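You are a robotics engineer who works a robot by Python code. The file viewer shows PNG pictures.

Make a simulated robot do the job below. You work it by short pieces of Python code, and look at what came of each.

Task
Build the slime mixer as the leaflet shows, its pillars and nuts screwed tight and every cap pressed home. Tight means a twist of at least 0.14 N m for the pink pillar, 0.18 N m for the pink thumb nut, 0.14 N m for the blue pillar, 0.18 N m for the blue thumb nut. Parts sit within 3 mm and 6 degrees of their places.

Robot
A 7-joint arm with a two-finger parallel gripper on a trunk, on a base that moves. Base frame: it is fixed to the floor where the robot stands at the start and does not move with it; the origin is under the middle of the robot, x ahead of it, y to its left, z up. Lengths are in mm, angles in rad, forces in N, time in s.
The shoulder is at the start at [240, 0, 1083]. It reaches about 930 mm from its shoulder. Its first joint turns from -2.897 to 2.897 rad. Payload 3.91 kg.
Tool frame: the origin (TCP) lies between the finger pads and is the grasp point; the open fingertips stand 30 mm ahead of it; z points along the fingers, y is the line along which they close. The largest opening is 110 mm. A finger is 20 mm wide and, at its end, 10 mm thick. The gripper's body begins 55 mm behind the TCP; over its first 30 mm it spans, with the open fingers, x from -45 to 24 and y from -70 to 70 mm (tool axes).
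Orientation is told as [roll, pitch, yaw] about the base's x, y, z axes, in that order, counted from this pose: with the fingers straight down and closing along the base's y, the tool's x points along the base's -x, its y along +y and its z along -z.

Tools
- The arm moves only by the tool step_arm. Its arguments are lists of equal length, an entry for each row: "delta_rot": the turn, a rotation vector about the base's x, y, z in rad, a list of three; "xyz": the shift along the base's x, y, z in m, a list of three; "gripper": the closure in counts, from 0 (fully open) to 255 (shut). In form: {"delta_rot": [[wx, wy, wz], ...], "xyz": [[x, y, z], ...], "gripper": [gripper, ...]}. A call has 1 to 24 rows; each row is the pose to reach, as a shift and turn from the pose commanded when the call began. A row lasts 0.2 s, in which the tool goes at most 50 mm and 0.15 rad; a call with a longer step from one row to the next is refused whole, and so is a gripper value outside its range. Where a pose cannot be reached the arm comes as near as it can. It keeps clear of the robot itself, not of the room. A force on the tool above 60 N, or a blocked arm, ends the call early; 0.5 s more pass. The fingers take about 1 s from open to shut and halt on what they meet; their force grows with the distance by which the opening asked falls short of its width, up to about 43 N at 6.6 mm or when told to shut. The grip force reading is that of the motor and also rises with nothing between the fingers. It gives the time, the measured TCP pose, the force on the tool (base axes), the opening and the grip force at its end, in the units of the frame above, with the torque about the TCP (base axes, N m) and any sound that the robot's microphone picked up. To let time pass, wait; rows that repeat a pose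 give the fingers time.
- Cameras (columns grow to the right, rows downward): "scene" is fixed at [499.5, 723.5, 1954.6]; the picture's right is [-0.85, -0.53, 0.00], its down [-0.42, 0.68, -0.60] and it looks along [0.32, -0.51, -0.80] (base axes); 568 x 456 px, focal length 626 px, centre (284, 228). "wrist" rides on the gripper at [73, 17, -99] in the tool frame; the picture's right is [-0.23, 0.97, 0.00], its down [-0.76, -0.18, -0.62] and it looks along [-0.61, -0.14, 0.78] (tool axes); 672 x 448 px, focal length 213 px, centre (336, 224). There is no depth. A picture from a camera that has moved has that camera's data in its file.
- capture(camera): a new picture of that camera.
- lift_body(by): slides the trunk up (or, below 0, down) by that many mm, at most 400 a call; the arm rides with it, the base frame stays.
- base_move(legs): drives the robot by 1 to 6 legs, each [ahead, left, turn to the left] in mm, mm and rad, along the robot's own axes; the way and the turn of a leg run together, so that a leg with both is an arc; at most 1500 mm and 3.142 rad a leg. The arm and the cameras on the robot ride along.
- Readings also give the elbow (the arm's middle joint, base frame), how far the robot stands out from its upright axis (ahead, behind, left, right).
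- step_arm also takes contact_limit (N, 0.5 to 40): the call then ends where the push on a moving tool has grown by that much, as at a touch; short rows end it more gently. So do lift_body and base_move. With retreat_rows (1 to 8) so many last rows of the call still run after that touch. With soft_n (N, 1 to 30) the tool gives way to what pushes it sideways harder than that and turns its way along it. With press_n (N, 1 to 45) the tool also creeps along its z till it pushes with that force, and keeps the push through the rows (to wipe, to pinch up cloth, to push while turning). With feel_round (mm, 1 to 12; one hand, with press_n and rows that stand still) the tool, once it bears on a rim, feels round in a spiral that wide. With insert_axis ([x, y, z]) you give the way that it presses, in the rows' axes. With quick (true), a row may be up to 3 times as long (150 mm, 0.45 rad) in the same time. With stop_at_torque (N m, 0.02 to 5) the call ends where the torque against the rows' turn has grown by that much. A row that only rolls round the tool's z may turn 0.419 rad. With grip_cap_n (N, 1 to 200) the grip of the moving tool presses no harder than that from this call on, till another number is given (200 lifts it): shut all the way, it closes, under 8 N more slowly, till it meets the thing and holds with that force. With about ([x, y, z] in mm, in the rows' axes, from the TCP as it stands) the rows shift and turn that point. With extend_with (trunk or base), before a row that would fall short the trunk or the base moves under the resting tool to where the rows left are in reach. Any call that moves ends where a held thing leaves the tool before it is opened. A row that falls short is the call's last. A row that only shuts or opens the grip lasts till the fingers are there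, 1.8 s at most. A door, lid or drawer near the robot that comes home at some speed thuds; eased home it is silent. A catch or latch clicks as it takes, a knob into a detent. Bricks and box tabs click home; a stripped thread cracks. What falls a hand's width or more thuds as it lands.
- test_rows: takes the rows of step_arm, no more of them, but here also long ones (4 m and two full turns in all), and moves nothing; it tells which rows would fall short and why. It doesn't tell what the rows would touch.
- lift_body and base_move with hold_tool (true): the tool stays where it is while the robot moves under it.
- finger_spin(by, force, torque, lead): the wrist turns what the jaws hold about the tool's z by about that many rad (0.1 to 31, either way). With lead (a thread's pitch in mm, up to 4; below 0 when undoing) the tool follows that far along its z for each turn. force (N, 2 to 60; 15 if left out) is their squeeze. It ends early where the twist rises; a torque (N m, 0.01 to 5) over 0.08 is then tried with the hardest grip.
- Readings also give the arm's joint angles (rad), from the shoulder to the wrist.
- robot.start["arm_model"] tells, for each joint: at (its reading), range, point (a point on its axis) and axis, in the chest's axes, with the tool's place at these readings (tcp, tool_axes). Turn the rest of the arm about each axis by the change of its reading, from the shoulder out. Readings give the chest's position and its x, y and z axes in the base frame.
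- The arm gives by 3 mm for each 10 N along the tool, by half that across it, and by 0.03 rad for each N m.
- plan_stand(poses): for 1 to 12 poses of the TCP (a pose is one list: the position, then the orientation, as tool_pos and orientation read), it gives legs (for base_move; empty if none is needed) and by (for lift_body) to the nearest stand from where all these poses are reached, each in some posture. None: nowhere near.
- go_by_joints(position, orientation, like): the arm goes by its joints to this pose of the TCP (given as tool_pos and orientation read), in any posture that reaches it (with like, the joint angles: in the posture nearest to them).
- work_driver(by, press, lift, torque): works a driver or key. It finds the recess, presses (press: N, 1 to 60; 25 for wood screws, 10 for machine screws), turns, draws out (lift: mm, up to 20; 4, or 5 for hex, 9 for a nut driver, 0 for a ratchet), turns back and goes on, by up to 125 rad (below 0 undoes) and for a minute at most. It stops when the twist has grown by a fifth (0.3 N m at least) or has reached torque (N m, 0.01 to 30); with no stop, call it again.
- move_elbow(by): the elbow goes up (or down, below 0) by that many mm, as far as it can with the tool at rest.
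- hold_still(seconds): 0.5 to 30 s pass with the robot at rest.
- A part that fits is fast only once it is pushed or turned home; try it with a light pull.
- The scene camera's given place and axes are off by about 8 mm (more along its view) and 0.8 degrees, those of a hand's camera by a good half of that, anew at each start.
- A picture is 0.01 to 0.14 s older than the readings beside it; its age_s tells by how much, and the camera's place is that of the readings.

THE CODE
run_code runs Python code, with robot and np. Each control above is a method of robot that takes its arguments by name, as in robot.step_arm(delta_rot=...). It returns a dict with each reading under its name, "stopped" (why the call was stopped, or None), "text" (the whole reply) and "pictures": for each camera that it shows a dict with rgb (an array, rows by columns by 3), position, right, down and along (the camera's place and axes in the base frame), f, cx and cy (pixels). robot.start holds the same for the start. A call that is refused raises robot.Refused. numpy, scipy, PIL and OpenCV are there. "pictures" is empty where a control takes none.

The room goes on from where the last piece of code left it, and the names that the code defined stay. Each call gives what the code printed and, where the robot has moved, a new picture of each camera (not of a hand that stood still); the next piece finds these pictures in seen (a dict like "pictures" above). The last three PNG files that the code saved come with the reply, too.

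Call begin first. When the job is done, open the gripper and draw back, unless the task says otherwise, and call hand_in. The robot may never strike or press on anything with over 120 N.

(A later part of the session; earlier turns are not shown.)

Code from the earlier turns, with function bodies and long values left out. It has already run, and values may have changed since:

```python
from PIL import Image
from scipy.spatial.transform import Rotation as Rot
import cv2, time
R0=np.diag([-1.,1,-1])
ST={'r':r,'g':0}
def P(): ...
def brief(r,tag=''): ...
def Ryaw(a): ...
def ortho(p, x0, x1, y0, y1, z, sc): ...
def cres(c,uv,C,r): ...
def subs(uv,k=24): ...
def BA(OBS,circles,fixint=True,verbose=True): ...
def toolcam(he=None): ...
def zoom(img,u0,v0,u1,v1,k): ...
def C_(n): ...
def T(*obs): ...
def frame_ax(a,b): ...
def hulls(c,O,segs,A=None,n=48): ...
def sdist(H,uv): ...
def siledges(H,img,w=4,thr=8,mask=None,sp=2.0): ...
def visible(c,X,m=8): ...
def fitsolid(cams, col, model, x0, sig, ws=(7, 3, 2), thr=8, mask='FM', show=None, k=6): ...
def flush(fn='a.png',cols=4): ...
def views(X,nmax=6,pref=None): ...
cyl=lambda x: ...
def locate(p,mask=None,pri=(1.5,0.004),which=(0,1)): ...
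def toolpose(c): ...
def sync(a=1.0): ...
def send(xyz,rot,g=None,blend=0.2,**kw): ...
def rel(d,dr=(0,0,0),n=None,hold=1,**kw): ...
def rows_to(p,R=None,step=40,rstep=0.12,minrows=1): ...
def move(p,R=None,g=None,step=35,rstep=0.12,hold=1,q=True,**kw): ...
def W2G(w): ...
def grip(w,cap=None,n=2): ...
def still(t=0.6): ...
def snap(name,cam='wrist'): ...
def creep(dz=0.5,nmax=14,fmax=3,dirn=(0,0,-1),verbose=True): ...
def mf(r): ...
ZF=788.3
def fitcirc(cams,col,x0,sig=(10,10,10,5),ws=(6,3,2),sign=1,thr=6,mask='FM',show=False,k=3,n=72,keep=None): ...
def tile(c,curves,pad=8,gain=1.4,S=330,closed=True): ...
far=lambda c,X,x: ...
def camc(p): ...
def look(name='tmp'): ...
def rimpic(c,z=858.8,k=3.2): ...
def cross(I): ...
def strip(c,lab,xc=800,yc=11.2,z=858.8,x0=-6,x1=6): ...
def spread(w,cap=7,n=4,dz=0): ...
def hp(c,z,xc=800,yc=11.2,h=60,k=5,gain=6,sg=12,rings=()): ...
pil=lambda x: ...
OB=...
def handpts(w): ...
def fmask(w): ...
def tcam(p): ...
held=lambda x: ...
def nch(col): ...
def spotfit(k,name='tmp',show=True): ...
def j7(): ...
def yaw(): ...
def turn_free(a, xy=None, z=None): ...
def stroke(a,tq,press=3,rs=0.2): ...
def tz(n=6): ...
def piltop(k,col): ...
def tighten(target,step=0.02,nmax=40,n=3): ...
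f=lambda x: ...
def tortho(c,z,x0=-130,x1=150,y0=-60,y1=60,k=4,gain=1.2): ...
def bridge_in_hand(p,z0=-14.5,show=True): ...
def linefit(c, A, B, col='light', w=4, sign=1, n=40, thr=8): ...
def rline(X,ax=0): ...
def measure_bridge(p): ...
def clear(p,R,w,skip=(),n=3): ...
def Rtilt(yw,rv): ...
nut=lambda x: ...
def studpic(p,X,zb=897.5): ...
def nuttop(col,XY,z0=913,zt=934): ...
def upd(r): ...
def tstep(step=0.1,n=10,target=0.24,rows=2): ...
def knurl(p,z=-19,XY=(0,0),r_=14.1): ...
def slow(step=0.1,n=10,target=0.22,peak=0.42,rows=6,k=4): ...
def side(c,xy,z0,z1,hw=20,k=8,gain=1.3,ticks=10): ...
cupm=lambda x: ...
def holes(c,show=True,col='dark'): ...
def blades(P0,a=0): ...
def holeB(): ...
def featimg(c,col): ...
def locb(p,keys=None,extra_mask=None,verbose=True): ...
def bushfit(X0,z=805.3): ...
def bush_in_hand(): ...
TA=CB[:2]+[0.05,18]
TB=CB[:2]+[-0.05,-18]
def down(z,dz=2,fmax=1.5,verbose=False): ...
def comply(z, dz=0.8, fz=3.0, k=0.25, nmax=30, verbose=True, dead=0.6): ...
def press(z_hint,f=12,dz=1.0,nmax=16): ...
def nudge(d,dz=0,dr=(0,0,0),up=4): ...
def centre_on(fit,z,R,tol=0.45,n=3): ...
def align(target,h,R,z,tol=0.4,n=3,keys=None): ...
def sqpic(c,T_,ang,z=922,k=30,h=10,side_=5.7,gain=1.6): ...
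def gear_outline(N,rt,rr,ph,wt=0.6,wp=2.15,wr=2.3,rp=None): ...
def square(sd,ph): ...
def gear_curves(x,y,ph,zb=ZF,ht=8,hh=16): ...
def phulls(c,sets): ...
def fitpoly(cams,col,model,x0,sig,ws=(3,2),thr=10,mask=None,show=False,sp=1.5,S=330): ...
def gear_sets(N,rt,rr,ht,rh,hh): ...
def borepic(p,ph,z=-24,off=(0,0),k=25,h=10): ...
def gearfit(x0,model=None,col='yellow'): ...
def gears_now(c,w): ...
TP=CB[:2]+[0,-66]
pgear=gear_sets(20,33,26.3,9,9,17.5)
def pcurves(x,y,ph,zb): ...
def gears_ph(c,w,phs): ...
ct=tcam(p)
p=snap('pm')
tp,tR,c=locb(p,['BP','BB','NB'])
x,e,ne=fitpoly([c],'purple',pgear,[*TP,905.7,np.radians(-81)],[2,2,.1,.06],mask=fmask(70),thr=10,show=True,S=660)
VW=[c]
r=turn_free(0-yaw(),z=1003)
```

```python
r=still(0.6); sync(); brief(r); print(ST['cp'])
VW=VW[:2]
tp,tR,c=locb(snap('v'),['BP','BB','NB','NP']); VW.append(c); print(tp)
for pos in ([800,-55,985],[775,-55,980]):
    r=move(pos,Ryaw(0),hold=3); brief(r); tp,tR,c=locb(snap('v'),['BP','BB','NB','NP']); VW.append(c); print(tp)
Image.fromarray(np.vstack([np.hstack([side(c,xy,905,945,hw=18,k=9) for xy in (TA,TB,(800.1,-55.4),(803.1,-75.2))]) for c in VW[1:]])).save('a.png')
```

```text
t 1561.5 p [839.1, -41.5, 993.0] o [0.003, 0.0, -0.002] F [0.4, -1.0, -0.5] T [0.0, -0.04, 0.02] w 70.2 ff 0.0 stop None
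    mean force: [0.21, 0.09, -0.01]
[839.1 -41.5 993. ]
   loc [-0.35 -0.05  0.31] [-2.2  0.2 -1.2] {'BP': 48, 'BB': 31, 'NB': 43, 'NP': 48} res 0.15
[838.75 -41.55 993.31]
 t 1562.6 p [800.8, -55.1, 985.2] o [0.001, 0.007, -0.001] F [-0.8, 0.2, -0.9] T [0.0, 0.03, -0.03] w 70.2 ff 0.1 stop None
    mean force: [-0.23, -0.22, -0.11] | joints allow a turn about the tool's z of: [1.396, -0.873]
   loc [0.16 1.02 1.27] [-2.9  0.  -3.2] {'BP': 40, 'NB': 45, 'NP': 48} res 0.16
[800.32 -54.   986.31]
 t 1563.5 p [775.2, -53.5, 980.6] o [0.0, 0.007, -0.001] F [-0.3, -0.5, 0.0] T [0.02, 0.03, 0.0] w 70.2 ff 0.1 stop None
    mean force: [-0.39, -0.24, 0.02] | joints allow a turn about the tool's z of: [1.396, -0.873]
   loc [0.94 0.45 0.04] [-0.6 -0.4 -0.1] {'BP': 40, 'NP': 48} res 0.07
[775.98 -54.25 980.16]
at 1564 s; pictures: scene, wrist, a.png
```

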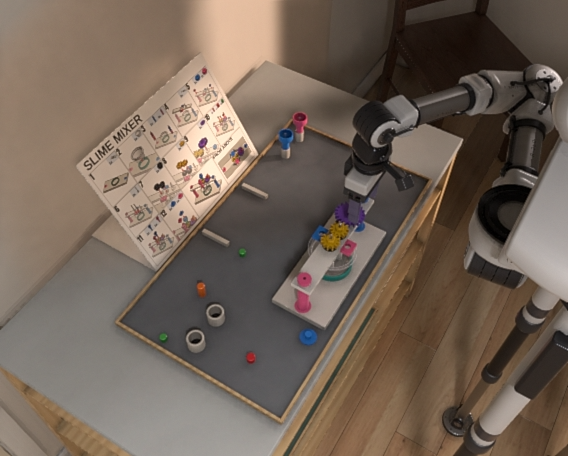

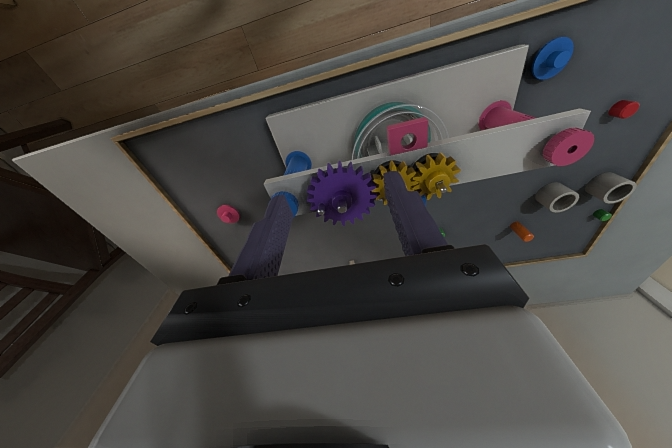

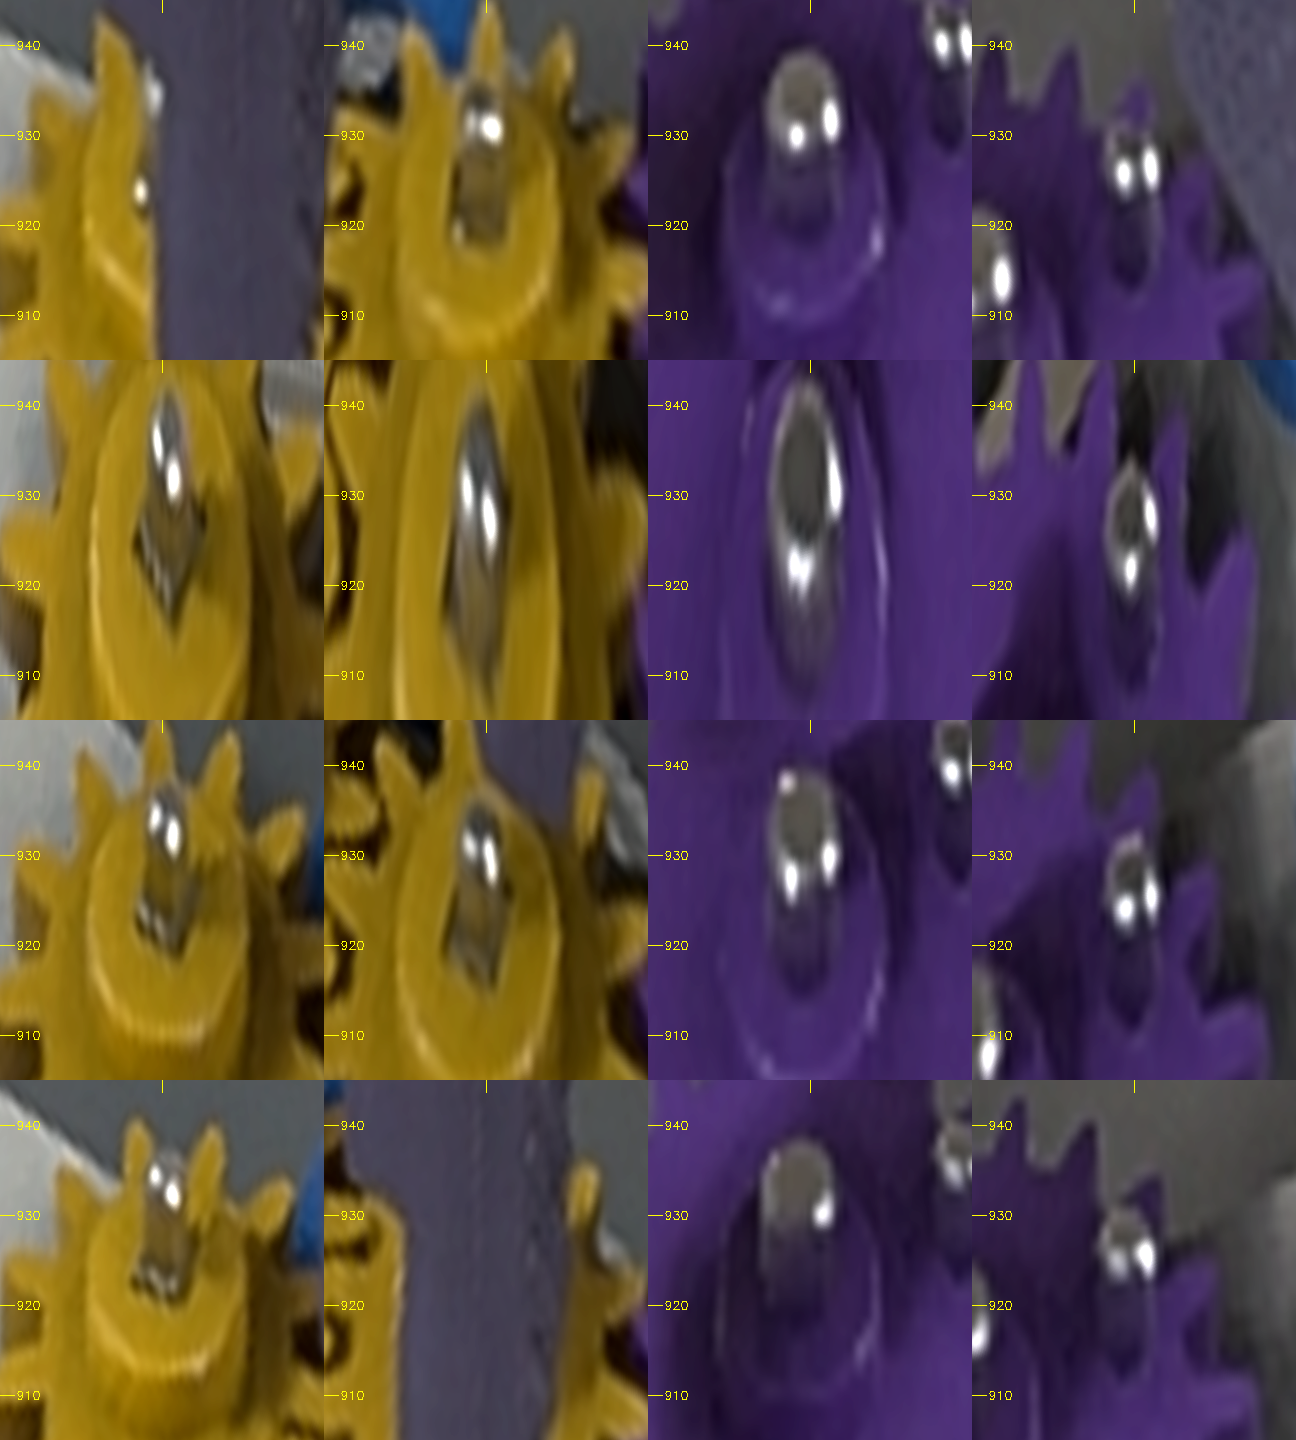

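```python
def crop(c,X,hw=9,k=16,gain=1.4,r=None):
    I=np.clip(ortho(c,X[0]-hw,X[0]+hw,X[1]-hw,X[1]+hw,X[2],k)*gain,0,255).astype(np.uint8).copy(); m=int(hw*k)
    cv2.line(I,(m-8,m),(m+8,m),(255,0,0),1); cv2.line(I,(m,m-8),(m,m+8),(255,0,0),1)
    for rr in np.atleast_1d(r if r is not None else []): cv2.circle(I,(m,m),int(round(rr*k)),(0,255,255),1,cv2.LINE_AA)
    return I
TIP={'A':[800.8,29.2,932.5],'B':[799.5,-6.3,931.5],'post':[799.9,-54.8,933],'pin':[802.9,-74.8,927.2]}
RT={'A':2.6,'B':2.6,'post':4,'pin':3}
Image.fromarray(np.vstack([np.hstack([crop(c,TIP[k],r=RT[k]) for c in VW]) for k in TIP])).save('a.png')
for c in VW: print(c['position'])
```

```text
[ 806.88   27.87 1094.81]
[ 690.59   -9.25 1101.93]
[ 758.61  -21.13 1096.13]
[ 720.32  -33.21 1089.16]
[ 695.87  -33.92 1083.02]
at 1564 s; pictures: a.png
```

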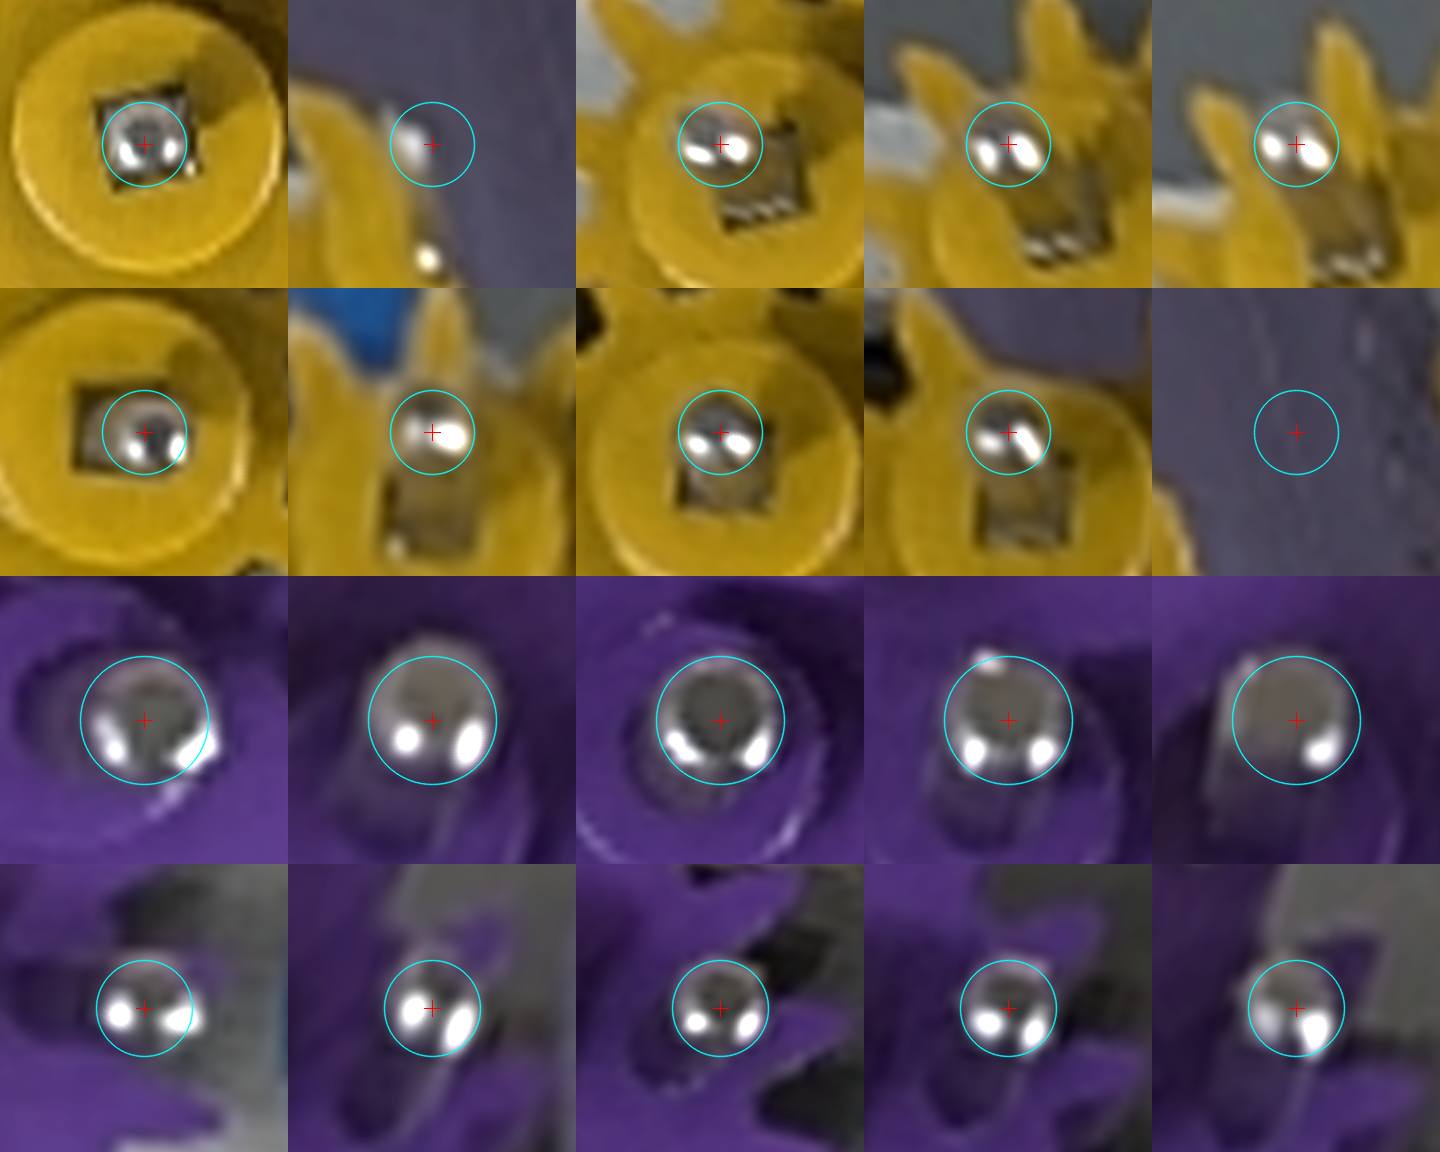

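```python
TIP={'A':[800.9,29.2,933],'B':[799.6,-6.3,933],'post':[800.1,-54.8,934],'pin':[803.0,-74.8,928.3]}
print(clear([1003.8,218.7,832],Ryaw(0),34,skip=('orange',),n=5))
r=move([800,-30,1005],Ryaw(0))
r=move([960,200,1005],Ryaw(0))
r=move([965,215,900],Ryaw(0),hold=3); brief(r); c1=look('o1')
r=move([1003.8,218.7,875],Ryaw(0),hold=3); brief(r); c2=look('o2')
```

```text
[(33.8, 'wh1cup'), (65.2, 'wh2cup'), (88.8, 'bridge'), (100.5, 'pinkpil'), (120.6, 'plate')]
 t 1567.9 p [965.0, 215.0, 898.4] o [-0.007, -0.003, 0.0] F [0.8, 0.7, 0.0] T [0.01, -0.01, 0.01] w 70.2 ff 0.0 stop None
    mean force: [0.0, -0.17, -0.44] | joints allow a turn about the tool's z of: [4.887, -1.047]
 t 1569.0 p [1003.6, 219.0, 874.9] o [0.001, 0.001, 0.0] F [0.0, 1.0, 0.8] T [-0.01, 0.02, -0.03] w 70.2 ff 0.1 stop None
    mean force: [0.31, 0.17, -0.41] | joints allow a turn about the tool's z of: [5.061, -1.047]
at 1569 s; pictures: scene, wrist
```

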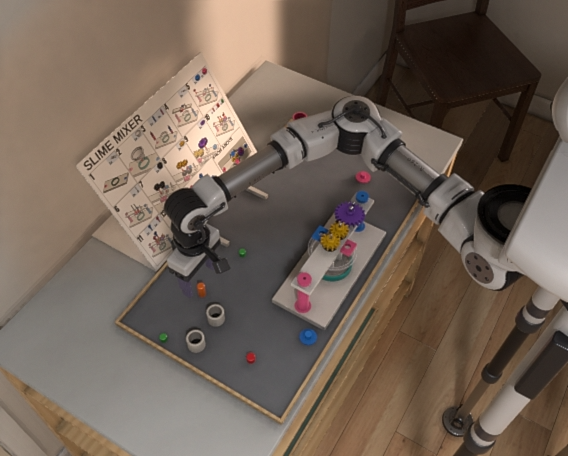

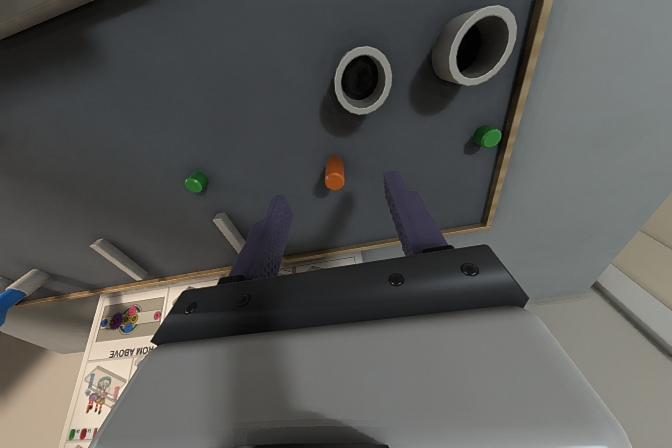

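```python
def cyl(x): return np.array([x[0],x[1],x[2]]),[(0,x[3],x[4]-0.8,x[3]),(x[4]-0.8,x[3],x[4],x[3]-0.8)]
x,e,ne=fitsolid([c1,c2],'orange',cyl,[1003.8,218.7,ZF,7.6,34],[3,3,.05,1,3],mask=fmask(70),show=True); print(x,e,ne); XO=x
for xy in ((987.8,85.8),(1008,347.6)):
    x,e,ne=fitsolid([c1,c2],'green',cyl,[*xy,ZF,7.2,13],[3,3,.05,1,3],mask=fmask(70),show=True); print(x,e,ne)
flush('a.png',3)
```

```text
[1003.81  218.28  788.31    7.72   35.45] 0.29568370732090443 [52, 62]
[987.81  86.68 788.31   7.06  14.86] 0.25433853561492903 [38, 48]
[1006.48  347.03  788.3     7.14   14.33] 0.2351224029673773 [29, 55]
at 1569 s; pictures: a.png
```

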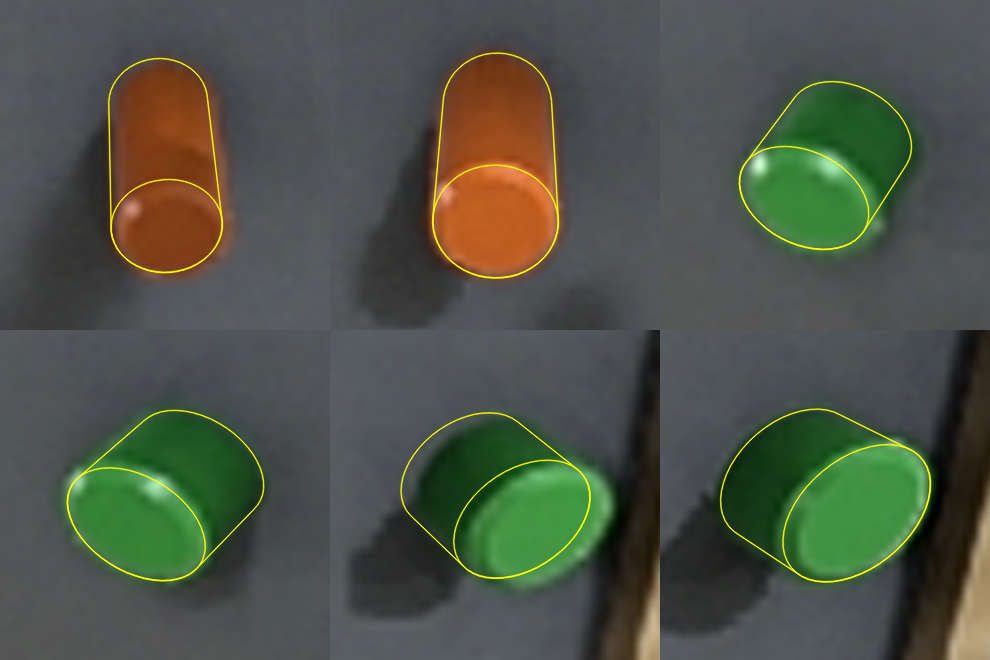

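```python
def cylfit(col,xy,r,h,z0=ZF):
    def f(c):
        x,e,ne=fitsolid([c],col,cyl,[*xy,z0,r,h],[3,3,.03,.3,.1],mask=fmask(ST['r']['grip_width']),show=False); ST['fit']=x; print('     fit',x,round(e,2),ne); return x[:2]
    return f
r=grip(34,n=1)
xy=centre_on(cylfit('orange',XO[:2],7.6,35),858,Ryaw(0),n=2)
r=move([*ST['cp'][:2],833],Ryaw(0),step=6,hold=3); brief(r)
c=look(); x,e,ne=fitsolid([c],'orange',cyl,[*xy,ZF,7.6,35],[3,3,.03,.3,1],mask=fmask(34),show=True); print(x,e,ne,x[:2]-ST['cp'][:2]); flush('a.png',1)
```

```text
fit [1003.75  218.16  788.3     7.79   34.99] 0.09 [62]
   centre [1003.75  218.16] [-0.01 -0.6 ]
     fit [1003.16  217.6   788.3     7.76   34.98] 0.07 [68]
   centre [1003.16  217.6 ] [-0.59 -0.56]
     fit [1003.93  217.6   788.3     7.81   35.  ] 0.1 [68]
   centre [1003.93  217.6 ] [ 0.65 -0.11]
 t 1574.5 p [1004.9, 216.9, 833.3] o [0.001, 0.001, 0.0] F [0.1, 0.1, 0.0] T [-0.01, 0.01, -0.03] w 34.1 ff 0.0 stop None
    mean force: [0.03, 0.21, -0.16] | joints allow a turn about the tool's z of: [5.236, -1.047]
[1003.35  217.91  788.3     7.76   34.92] 0.13735755960613005 [78] [-0.25  0.36]
at 1575 s; pictures: scene, wrist, a.png
```

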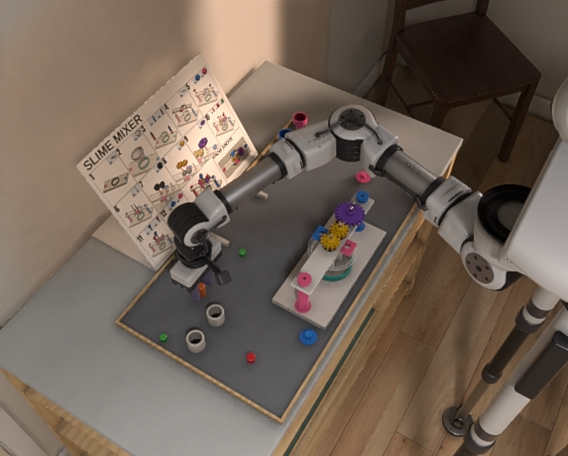

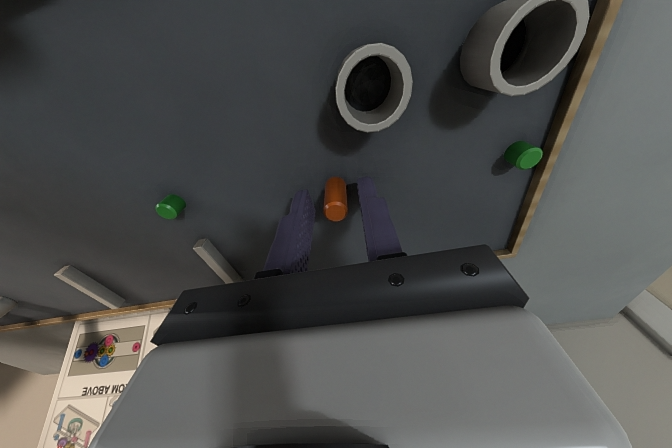

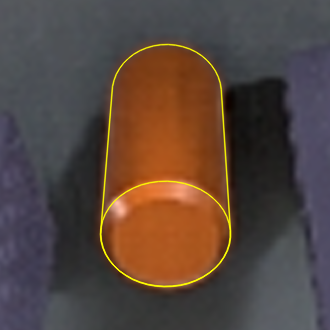

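```python
def tcyl(x):
    A=Rot.from_rotvec([x[5],x[6],0]).as_matrix()
    return np.array([x[0],x[1],x[2]]),[(0,x[3],x[4]-0.8,x[3]),(x[4]-0.8,x[3],x[4],x[3]-0.8)],A
def inhand(col,z0,r,h,xy=(0,0),sz=0.1,st=0.02,show=True):
    ct=tcam(snap('ih')); x,e,ne=fitsolid([ct],col,tcyl,[*xy,z0,r,h,0,0],[2,2,sz,.1,.1,st,st],mask=fmask(ST['r']['grip_width']-1.5),show=show); print('   inhand',x[:5],np.degrees(x[5:]),round(e,2),ne); return x
x0=inhand('orange',ZF-833,7.76,35)
r=grip(0,cap=25,n=2); brief(r)
x1=inhand('orange',ZF-833,7.76,35)
r=rel([0,0,6],n=2,hold=1); r=rel([0,0,60],hold=3); brief(r)
x2=inhand('orange',ZF-833,7.76,35); flush('a.png',3)
```

```text
inhand [ -0.23   0.39 -44.7    7.76  35.  ] [ 0.05 -0.26] 0.13 [78]
 t 1576.3 p [1005.0, 216.9, 833.3] o [0.001, 0.001, 0.0] F [-0.5, -0.9, -0.5] T [0.0, 0.02, -0.01] w 15.2 ff 25.2 stop None
    mean force: [-0.17, 0.08, -0.18] | joints allow a turn about the tool's z of: [5.236, -1.047]
   inhand [ -0.26   0.04 -44.7    7.76  35.  ] [-0.43 -0.09] 0.07 [20]
 t 1578.1 p [1003.5, 217.7, 900.8] o [0.001, 0.001, 0.0] F [-0.2, 0.2, 1.5] T [0.0, 0.02, 0.02] w 15.1 ff 25.8 stop None
    mean force: [-0.31, -0.27, 0.38] | joints allow a turn about the tool's z of: [5.061, -1.047]
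   inhand [ -0.34   0.04 -44.7    7.75  34.99] [-0.33 -0.34] 0.03 [20]
at 1578 s; pictures: scene, wrist, a.png
```

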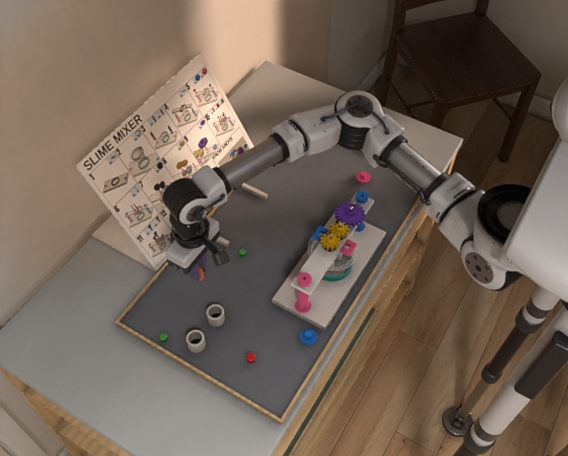

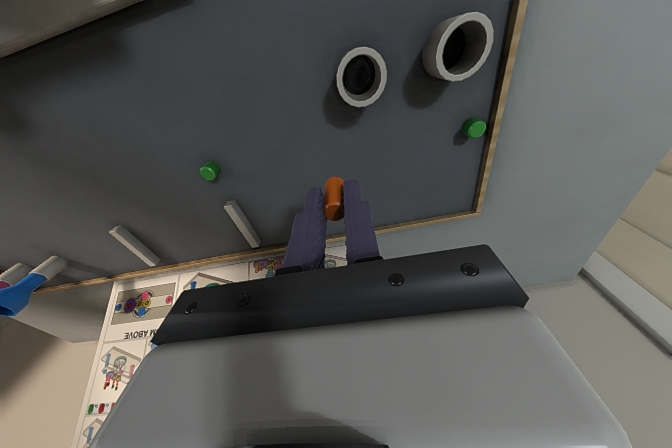

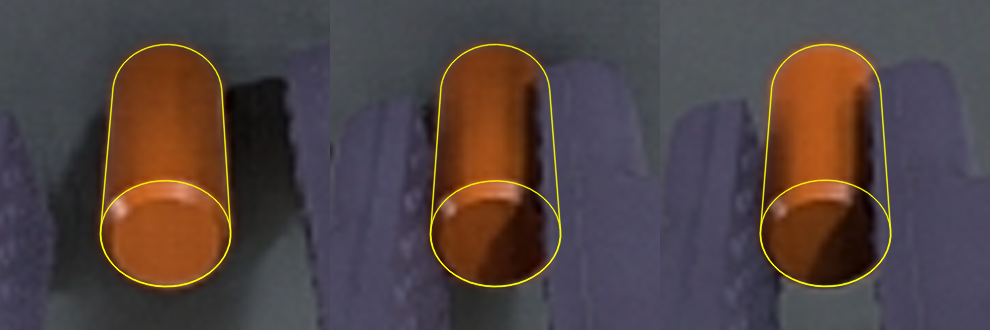

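```python
hO=np.array([-0.3,0.1,-44.7]); OB.pop('orange')
RH=Ryaw(np.radians(-85))
r=move([990,205,1015],Ryaw(0)); r=move([803,-60,1015],Ryaw(0))
r=turn_free(np.radians(-85)-yaw(),xy=TIP['pin'][:2],z=1015)
print(clear([803,-74.8,958],RH,26,skip=('pin',),n=5))
r=move([803,-74.8,1000],RH,hold=3,step=10)
def pinloc(keys=('BP','BB','NB')):
    tp,tR,c=locb(snap('al'),list(keys))
    x,e,ne=fitpoly([c],'purple',pgear,[800.1,-55,905.7,np.radians(-81.3)],[2,2,.05,.06],mask=fmask(ST['r']['grip_width']),thr=10)
    pin=x[:2]+20*np.array([np.cos(x[3]),np.sin(x[3])]); print('   gear',x[:3],np.degrees(x[3]).round(1),e,ne,'pin',pin,'tp',tp)
    return tp,tR,c,x,pin
tp,tR,c,x,pin=pinloc()
print('err',pin-(tp+tR@R0@hO)[:2])
Image.fromarray(np.hstack([crop(c,[*pin,927.2],hw=14,r=3),crop(c,[*x[:2],933],hw=14,r=4)])).save('a.png')
```

```text
[(6.2, 'post'), (13.0, 'purple'), (21.9, 'bluepil'), (30.0, 'bridge'), (40.1, 'gB')]
   loc [-0.68  0.06 -0.63] [-0.4  0.6 -1. ] {'BP': 48, 'BB': 36} res 0.15
   gear [800.07 -55.31 905.67] -81.3 0.4 [258] pin [803.1  -75.08] tp [802.36 -74.58 999.39]
err [ 0.69 -0.77]
at 1585 s; pictures: scene, wrist, a.png
```

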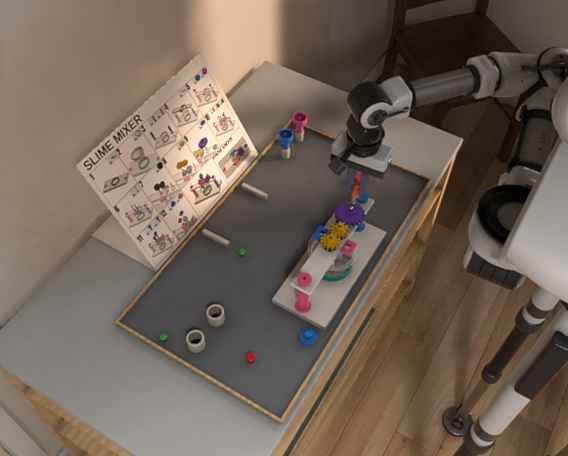

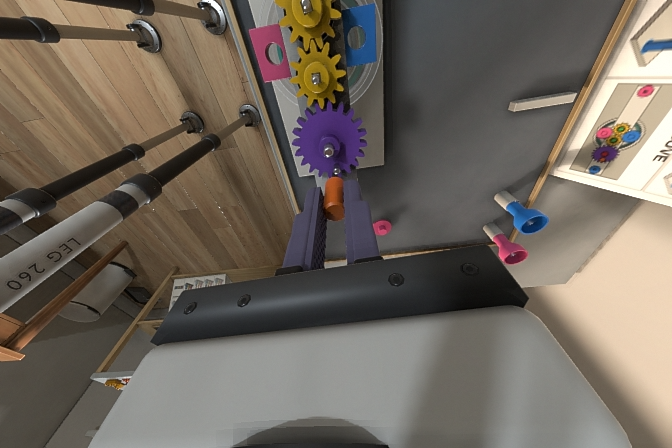

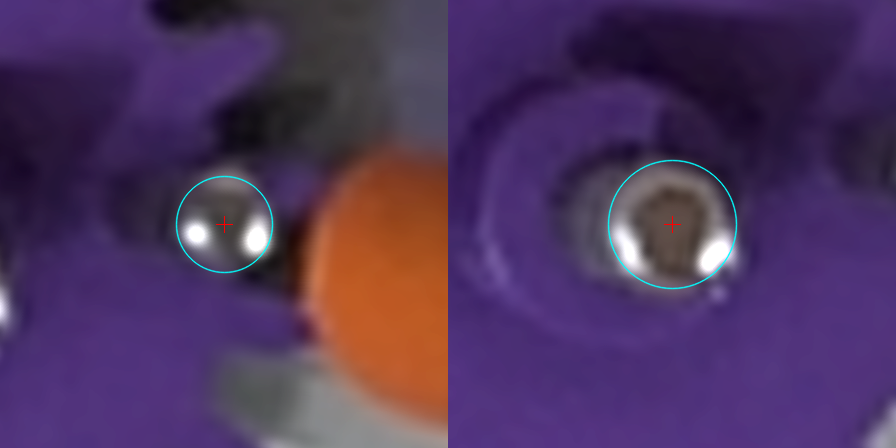

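```python
for i in range(3):
    d=pin-(tp+tR@R0@hO)[:2]; print('err',d,'z',tp[2])
    if i>0 and np.linalg.norm(d)<0.55: break
    r=nudge(d*(1 if i==0 else 0.7),976.5-tp[2],up=2)
    tp,tR,c,x,pin=pinloc()
print('err',pin-(tp+tR@R0@hO)[:2]); ST['cp']=tp.copy()
F=comply(966,dz=0.8,fz=3.0,nmax=16)
```

```text
err [ 0.69 -0.77] z 999.3863594307456
   loc [-0.66 -0.63  0.46] [-0.1  0.5 -0.5] {'BP': 48, 'BB': 37} res 0.22
   gear [800.03 -55.26 905.66] -81.3 0.36 [249] pin [803.05 -75.03] tp [803.07 -76.04 977.59]
err [-0.07  0.73] z 977.5946656142636
   loc [ 0.06 -0.59 -0.05] [-0.5 -0.2 -0.9] {'BP': 48, 'BB': 37} res 0.21
   gear [800.07 -55.22 905.66] -81.3 0.35 [241] pin [803.11 -74.99] tp [803.75 -75.49 975.99]
err [-0.72  0.23] z 975.9918908968764
   loc [-0.03  0.19  0.39] [ 0.4 -0.1 -0.4] {'BP': 48, 'BB': 36} res 0.20
   gear [800.08 -55.23 905.66] -81.2 0.38 [229] pin [803.14 -75.  ] tp [803.15 -74.55 976.94]
err [-0.1  -0.75]
  cp [803.15 -74.55 976.14] rd [803.1, -75.3, 975.5] F [-0.19 -0.3   0.02] T [-0.02, 0.0, 0.0]
  cp [803.15 -74.55 975.34] rd [803.7, -73.9, 975.3] F [ 0.39  0.15 -0.2 ] T [-0.01, 0.01, 0.0]
  cp [803.15 -74.55 974.54] rd [802.8, -75.0, 973.4] F [-0.06 -0.19 -0.05] T [0.03, 0.02, 0.01]
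  cp [803.15 -74.55 973.74] rd [803.3, -73.0, 973.4] F [ 0.7  -0.04  0.2 ] T [-0.02, -0.03, -0.01]
  cp [803.33 -74.56 972.94] rd [804.0, -74.0, 972.3] F [ 0.24  0.39 -0.24] T [-0.02, -0.01, -0.02]
  cp [803.33 -74.56 972.14] rd [804.1, -74.0, 972.4] F [-0.21 -0.31  0.18] T [-0.02, 0.0, 0.0]
  cp [803.33 -74.56 971.34] rd [802.4, -73.4, 970.9] F [ 0.19  0.07 -0.18] T [0.0, -0.01, 0.03]
  cp [803.33 -74.56 970.54] rd [803.5, -73.7, 969.0] F [0.39 0.12 0.08] T [0.01, 0.03, -0.01]
  cp [803.33 -74.56 969.74] rd [803.5, -73.7, 969.0] F [-0.08 -0.23  0.41] T [-0.02, 0.01, 0.02]
  cp [803.33 -74.56 968.94] rd [803.8, -74.5, 968.9] F [-0.08  0.16  0.41] T [0.0, 0.0, 0.02]
  cp [803.33 -74.56 968.14] rd [803.8, -74.5, 968.5] F [0.32 0.   0.03] T [0.0, 0.04, -0.02]
  cp [803.33 -74.56 967.34] rd [802.7, -73.6, 966.8] F [-0.04  0.2   0.33] T [-0.02, 0.03, 0.02]
  cp [803.33 -74.56 966.54] rd [802.0, -75.0, 965.7] F [ 0.04 -0.23 -0.26] T [-0.01, 0.04, 0.01]
  cp [803.33 -74.56 966.  ] rd [802.0, -75.0, 965.7] F [-0.06  0.24  0.19] T [0.0, 0.01, 0.01]
at 1602 s; pictures: scene, wrist
```

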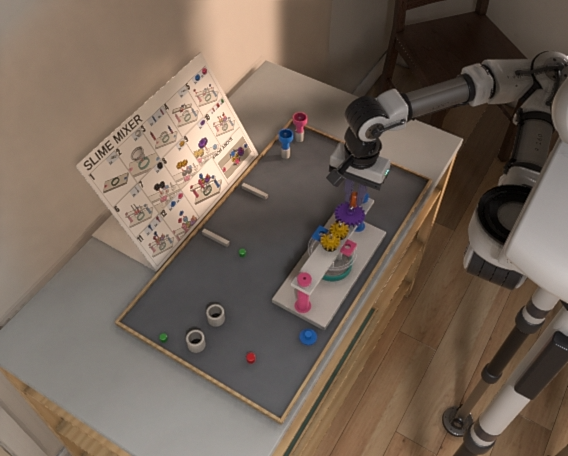

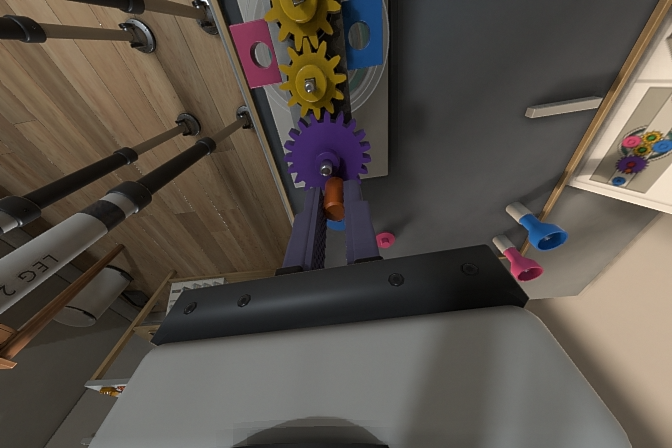

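```python
F=comply(952,dz=0.8,fz=13.0,nmax=18)
tp,tR,c,x,pin=pinloc(); xh=inhand('orange',-44.7,7.76,35,xy=hO[:2],sz=1,st=0.003); flush('a.png',1)
```

```text
cp [803.33 -74.56 965.2 ] rd [804.1, -74.1, 964.8] F [ 0.06 -0.07  0.  ] T [-0.01, 0.02, -0.01]
  cp [803.33 -74.56 964.4 ] rd [803.0, -72.9, 963.2] F [-0.09  0.07 -0.05] T [0.0, -0.02, -0.01]
  cp [803.33 -74.56 963.6 ] rd [802.7, -73.9, 963.1] F [ 0.07  0.06 -0.22] T [0.0, -0.03, 0.01]
   !! 1605.4 ['heard: snap']
  cp [803.33 -74.56 962.8 ] rd [804.3, -73.9, 961.7] F [0.1  0.01 0.89] T [0.03, -0.05, 0.03]
  cp [803.33 -74.56 962.  ] rd [804.3, -73.9, 961.7] F [ 0.3  -0.31  1.49] T [0.01, -0.03, -0.01]
  cp [803.33 -74.56 961.2 ] rd [803.9, -73.4, 961.7] F [ 0.33 -0.91  2.66] T [0.06, -0.01, 0.01]
  cp [803.41 -74.79 960.4 ] rd [804.1, -73.7, 961.6] F [-0.86  0.91  5.46] T [0.19, 0.04, 0.0]
  cp [803.2  -74.56 959.6 ] rd [803.8, -73.7, 961.6] F [1.43 0.63 7.85] T [0.15, -0.03, -0.04]
  cp [803.55 -74.41 958.8 ] rd [801.9, -74.2, 962.4] F [1.32 0.46 7.79] T [0.12, -0.01, -0.05]
  cp [803.88 -74.29 958.  ] rd [802.2, -74.2, 962.3] F [-0.91  0.31 10.94] T [0.06, 0.0, -0.03]
  cp [803.66 -74.21 957.2 ] rd [802.1, -74.2, 962.3] F [-0.44 -0.77 13.41] T [0.08, 0.06, -0.01]
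  cp [803.55 -74.41 957.2 ] rd [802.1, -74.1, 962.3] F [-0.33 -0.58 12.91] T [0.09, 0.03, 0.0]
  cp [803.46 -74.55 956.4 ] rd [802.4, -74.7, 962.1] F [-1.29  0.08 15.08] T [0.13, 0.06, 0.0]
  cp [803.14 -74.53 956.4 ] rd [802.3, -74.6, 962.1] F [-0.36 -0.52 15.95] T [0.08, 0.02, -0.01]
  cp [803.05 -74.66 956.4 ] rd [802.4, -74.6, 962.1] F [-0.3  -0.4  15.69] T [0.15, 0.05, 0.0]
   loc [-0.03 -0.18  4.17] [ 2.9  0.5 -0.4] {'BP': 48, 'BB': 36} res 0.29
   gear [799.7  -54.4  905.65] -80.8 0.36 [219] pin [802.88 -74.15] tp [803.02 -74.84 960.57]
   inhand [ -0.38   0.24 -44.21   7.98  35.01] [-0.02  0.02] 0.23 [20]
at 1615 s; pictures: scene, wrist, a.png
```

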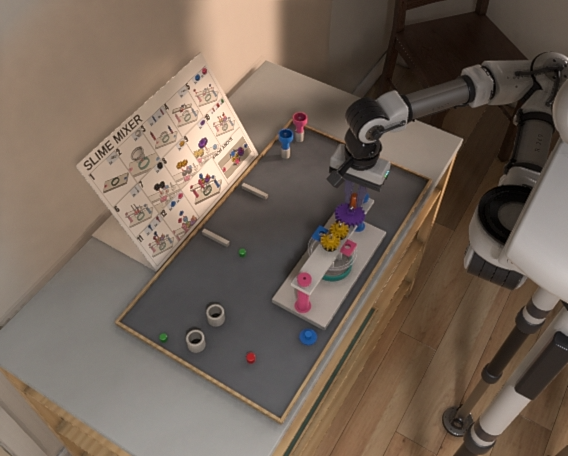

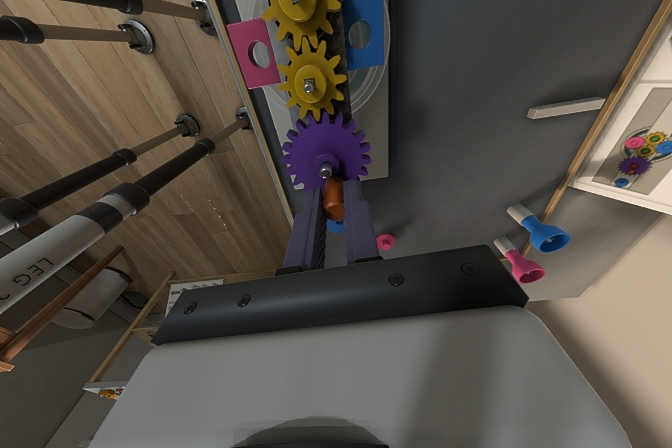

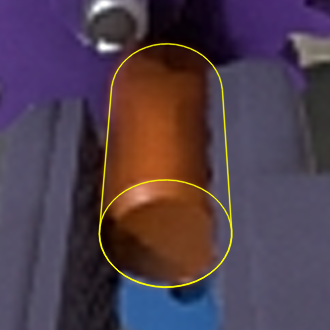

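```python
r=rel([0,0,5.2],n=3,hold=3,blend=0); print(mf(r),r['tool_pos'])
r=grip(26,n=3); brief(r); sync()
r=rel([0,0,55],n=8,hold=2); brief(r)
r=grip(60,cap=200,n=1)
tp,tR,c,x,pin=pinloc()
x,e,ne=fitsolid([c],'orange',cyl,[*pin,917,7.76,35],[.3,.3,3,.1,.1],mask=fmask(60),show=True); print(x,e,ne); flush('a.png',1)
OB['handle']=(803.1,-75,8,953)
```

```text
[0.05 0.06 2.59] [802.4, -74.4, 962.2]
 t 1617.8 p [804.5, -74.8, 960.6] o [0.002, -0.002, -1.487] F [-0.6, -0.4, -0.1] T [0.0, 0.02, 0.01] w 26.0 ff 0.1 stop None
    mean force: [-0.02, -0.12, 1.26] | joints allow a turn about the tool's z of: [0.698, -2.269]
 t 1619.9 p [802.8, -74.3, 1015.5] o [0.001, -0.002, -1.486] F [0.4, 0.0, 0.0] T [-0.01, -0.01, 0.0] w 26.0 ff 0.0 stop None
    mean force: [0.49, -0.01, -0.07] | joints allow a turn about the tool's z of: [0.175, -2.269]
   loc [-1.5   0.38  1.22] [1.6 2.4 1.1] {'BP': 48, 'BB': 35, 'NB': 48} res 0.18
   gear [799.57 -54.7  905.67] -81.2 0.44 [229] pin [802.62 -74.47] tp [ 802.66  -74.32 1016.8 ]
[802.82 -74.46 916.71   7.79  35.  ] 0.06515092173018155 [58]
at 1621 s; pictures: scene, wrist, a.png
```

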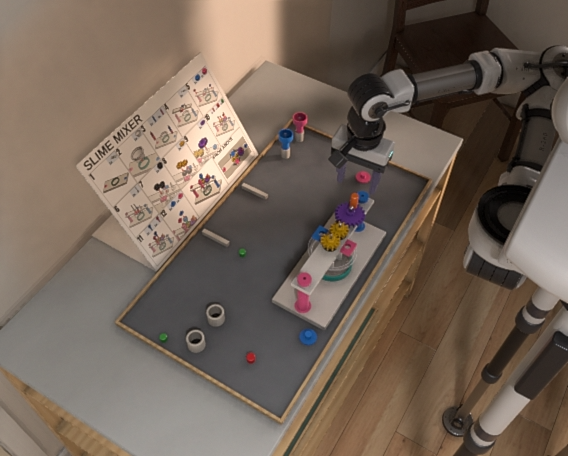

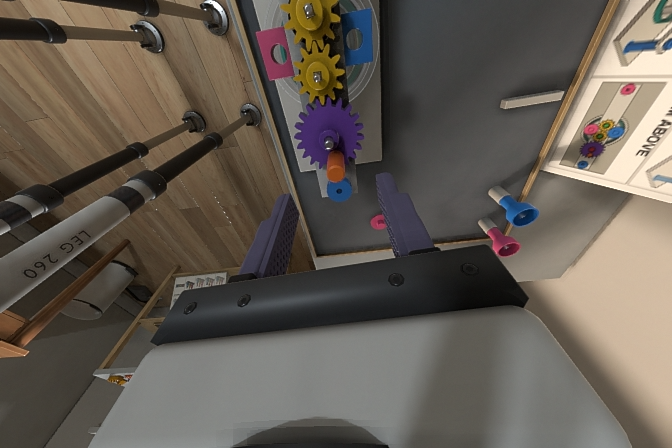

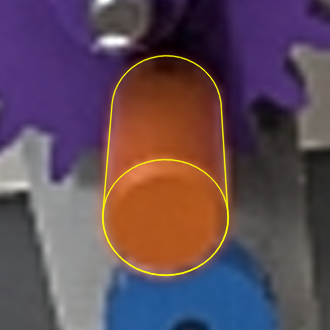

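```python
r=turn_free(0-yaw(),z=1017)
r=move([815,280,1010],Ryaw(0))
print(clear([830.2,290.3,821],Ryaw(0),34,n=5))
r=move([800,290,880],Ryaw(0),hold=4); brief(r); c1=look('r1')
r=move([830.2,290.3,850],Ryaw(0),hold=4); brief(r); c2=look('r2')
x,e,ne=fitsolid([c1,c2],'red',cyl,[830.2,290.3,ZF,8.6,14],[4,4,.05,1,3],mask=fmask(60),show=True); print(x,e,ne); XR=x; flush('a.png',2)
```

```text
[(63.9, 'bridge'), (64.4, 'pinkpil'), (67.1, 'wh1cup'), (68.4, 'wh2cup'), (95.8, 'plate')]
 t 1627.3 p [800.3, 291.2, 880.0] o [0.0, 0.003, -0.004] F [0.4, -0.3, -0.2] T [0.0, 0.01, 0.01] w 60.1 ff 0.0 stop None
    mean force: [-0.25, -0.12, -0.43] | joints allow a turn about the tool's z of: [4.363, -1.571]
 t 1628.6 p [829.4, 288.7, 850.6] o [0.0, 0.003, -0.004] F [-0.7, -0.3, 0.1] T [-0.01, -0.01, -0.03] w 60.1 ff 0.1 stop None
    mean force: [0.61, 0.25, -0.29] | joints allow a turn about the tool's z of: [4.538, -1.571]
[831.03 291.13 788.3    9.04  12.86] 0.27623557334555926 [49, 60]
at 1629 s; pictures: scene, wrist, a.png
```

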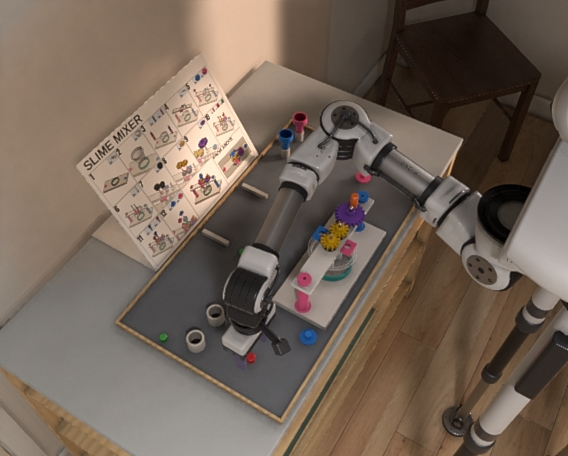

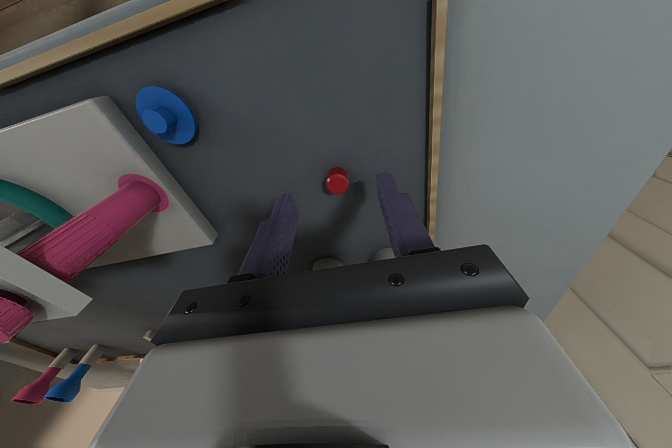

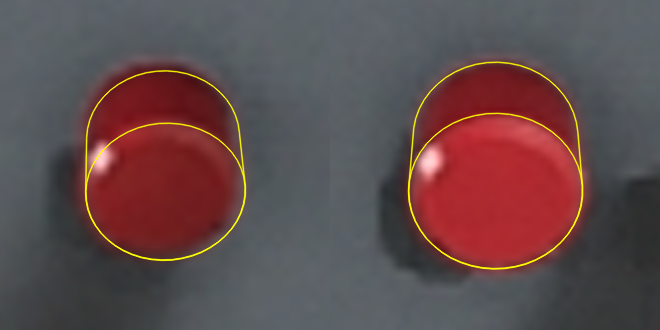

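```python
def pickcap(col,xy,r_,h,R,zg=820.8,wo=34,cap=25):
    grip(wo,n=1)
    xy=centre_on(cylfit(col,xy,r_,h),838,R,n=2,tol=0.6)
    r=move([*ST['cp'][:2],zg+3],R,step=6,hold=2)
    ok=down(zg,dz=1.5,fmax=1.5)
    x0=inhand(col,ZF-ST['cp'][2],r_,h,st=0.003)
    return x0
x0=pickcap('red',XR[:2],9,13,Ryaw(0)); print(P())
if np.linalg.norm(x0[:2])<1.5:
    r=grip(0,cap=25,n=2); brief(r)
    r=rel([0,0,6],n=2,hold=1); r=rel([0,0,50],hold=3); brief(r)
    x2=inhand('red',x0[2],9,13)
flush('a.png',2)
```

```text
fit [831.09 291.22 788.3    8.98  13.01] 0.07 [60]
   centre [831.09 291.22] [1.05 1.24]
     fit [830.89 290.44 788.3    8.95  13.03] 0.13 [63]
   centre [830.89 290.44] [-0.19 -0.78]
     fit [830.89 291.36 788.3    8.9   13.04] 0.14 [63]
   centre [830.89 291.36] [-0.04  0.77]
   down: z 820.8 F [-0.24  0.06  0.47] max 0.53
   inhand [  0.17   0.28 -32.5    8.85  13.09] [ 0.01 -0.  ] 0.25 [68]
[828.8 290.9 821. ]
 t 1637.2 p [828.8, 290.8, 820.9] o [0.0, 0.003, -0.004] F [-0.2, -0.3, 0.4] T [-0.01, 0.0, -0.02] w 17.3 ff 25.3 stop None
    mean force: [0.21, 0.07, -0.06] | joints allow a turn about the tool's z of: [4.538, -1.571]
 t 1639.0 p [832.7, 290.3, 877.6] o [0.0, 0.003, -0.004] F [0.4, 0.9, 1.2] T [0.0, 0.01, 0.0] w 17.2 ff 25.3 stop None
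    mean force: [0.51, -0.29, 0.33] | joints allow a turn about the tool's z of: [4.538, -1.571]
   inhand [  0.44   0.26 -32.49   9.14  13.02] [0.04 0.07] 0.13 [21]
at 1639 s; pictures: scene, wrist, a.png
```

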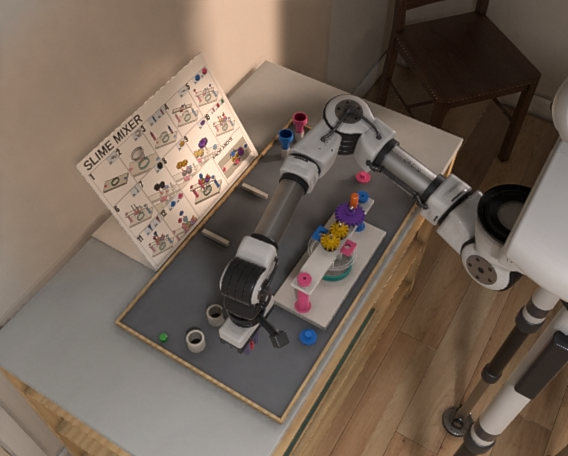

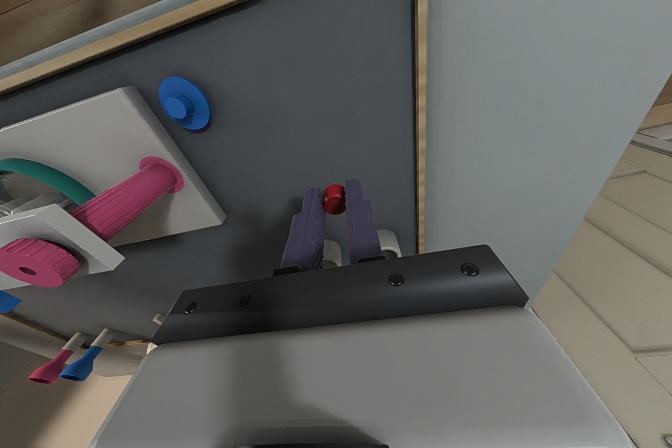

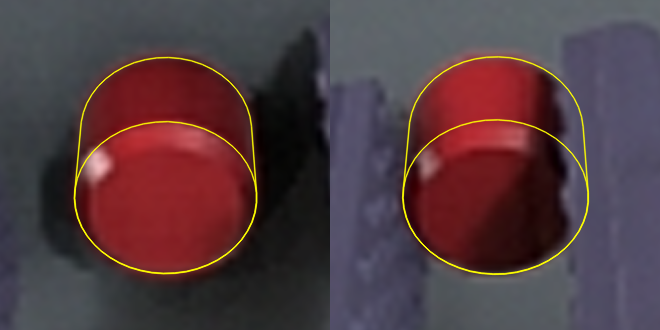

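```python
hR=np.array([0.3,0.2,-32.5])
RH=Ryaw(np.radians(-81.3))
r=move([830,285,1015],Ryaw(0)); r=move([800,-40,1015],Ryaw(0))
r=turn_free(np.radians(-81.3)-yaw(),xy=[800,-54.5],z=1015)
print(clear([800,-54.8,956],RH,26,skip=('post',),n=5))
r=move([800,-54.5,995],RH,hold=3,step=10)
TPo=np.array([800.0,-54.9])
def aligncap(tgt,h,z,keys=('BP','BB','NB'),n=3,tol=0.55):
    for i in range(n+1):
        tp,tR,c=locb(snap('al'),list(keys)); d=np.array(tgt[:2])-(tp+tR@R0@h)[:2]; print('   err',d,'z',tp[2].round(1))
        if (np.linalg.norm(d)<tol and abs(tp[2]-z)<1.5) or i==n: break
        r=nudge(d*(1 if i==0 else 0.7),z-tp[2],up=2)
        if r['stopped']: brief(r); break
    ST['cp']=tp.copy(); return c,d
c,d=aligncap(TPo,hR,992,n=1)
Image.fromarray(np.hstack([crop(c,[*TPo,933],hw=14,r=4)])).save('a.png')
```

```text
[(8.7, 'handle'), (11.0, 'purple'), (13.8, 'pin'), (20.2, 'gB'), (28.0, 'bridge')]
   loc [-1.1  -0.81  1.38] [ 0.1  0.9 -1.9] {'BP': 48, 'BB': 38} res 0.14
   err [1.2  0.69] z 996.5
   loc [-1.05 -0.72  1.07] [-1.1  1.  -0.3] {'BP': 48, 'BB': 38, 'NB': 19} res 0.18
   err [-0.05 -0.06] z 991.7
at 1647 s; pictures: scene, wrist, a.png
```

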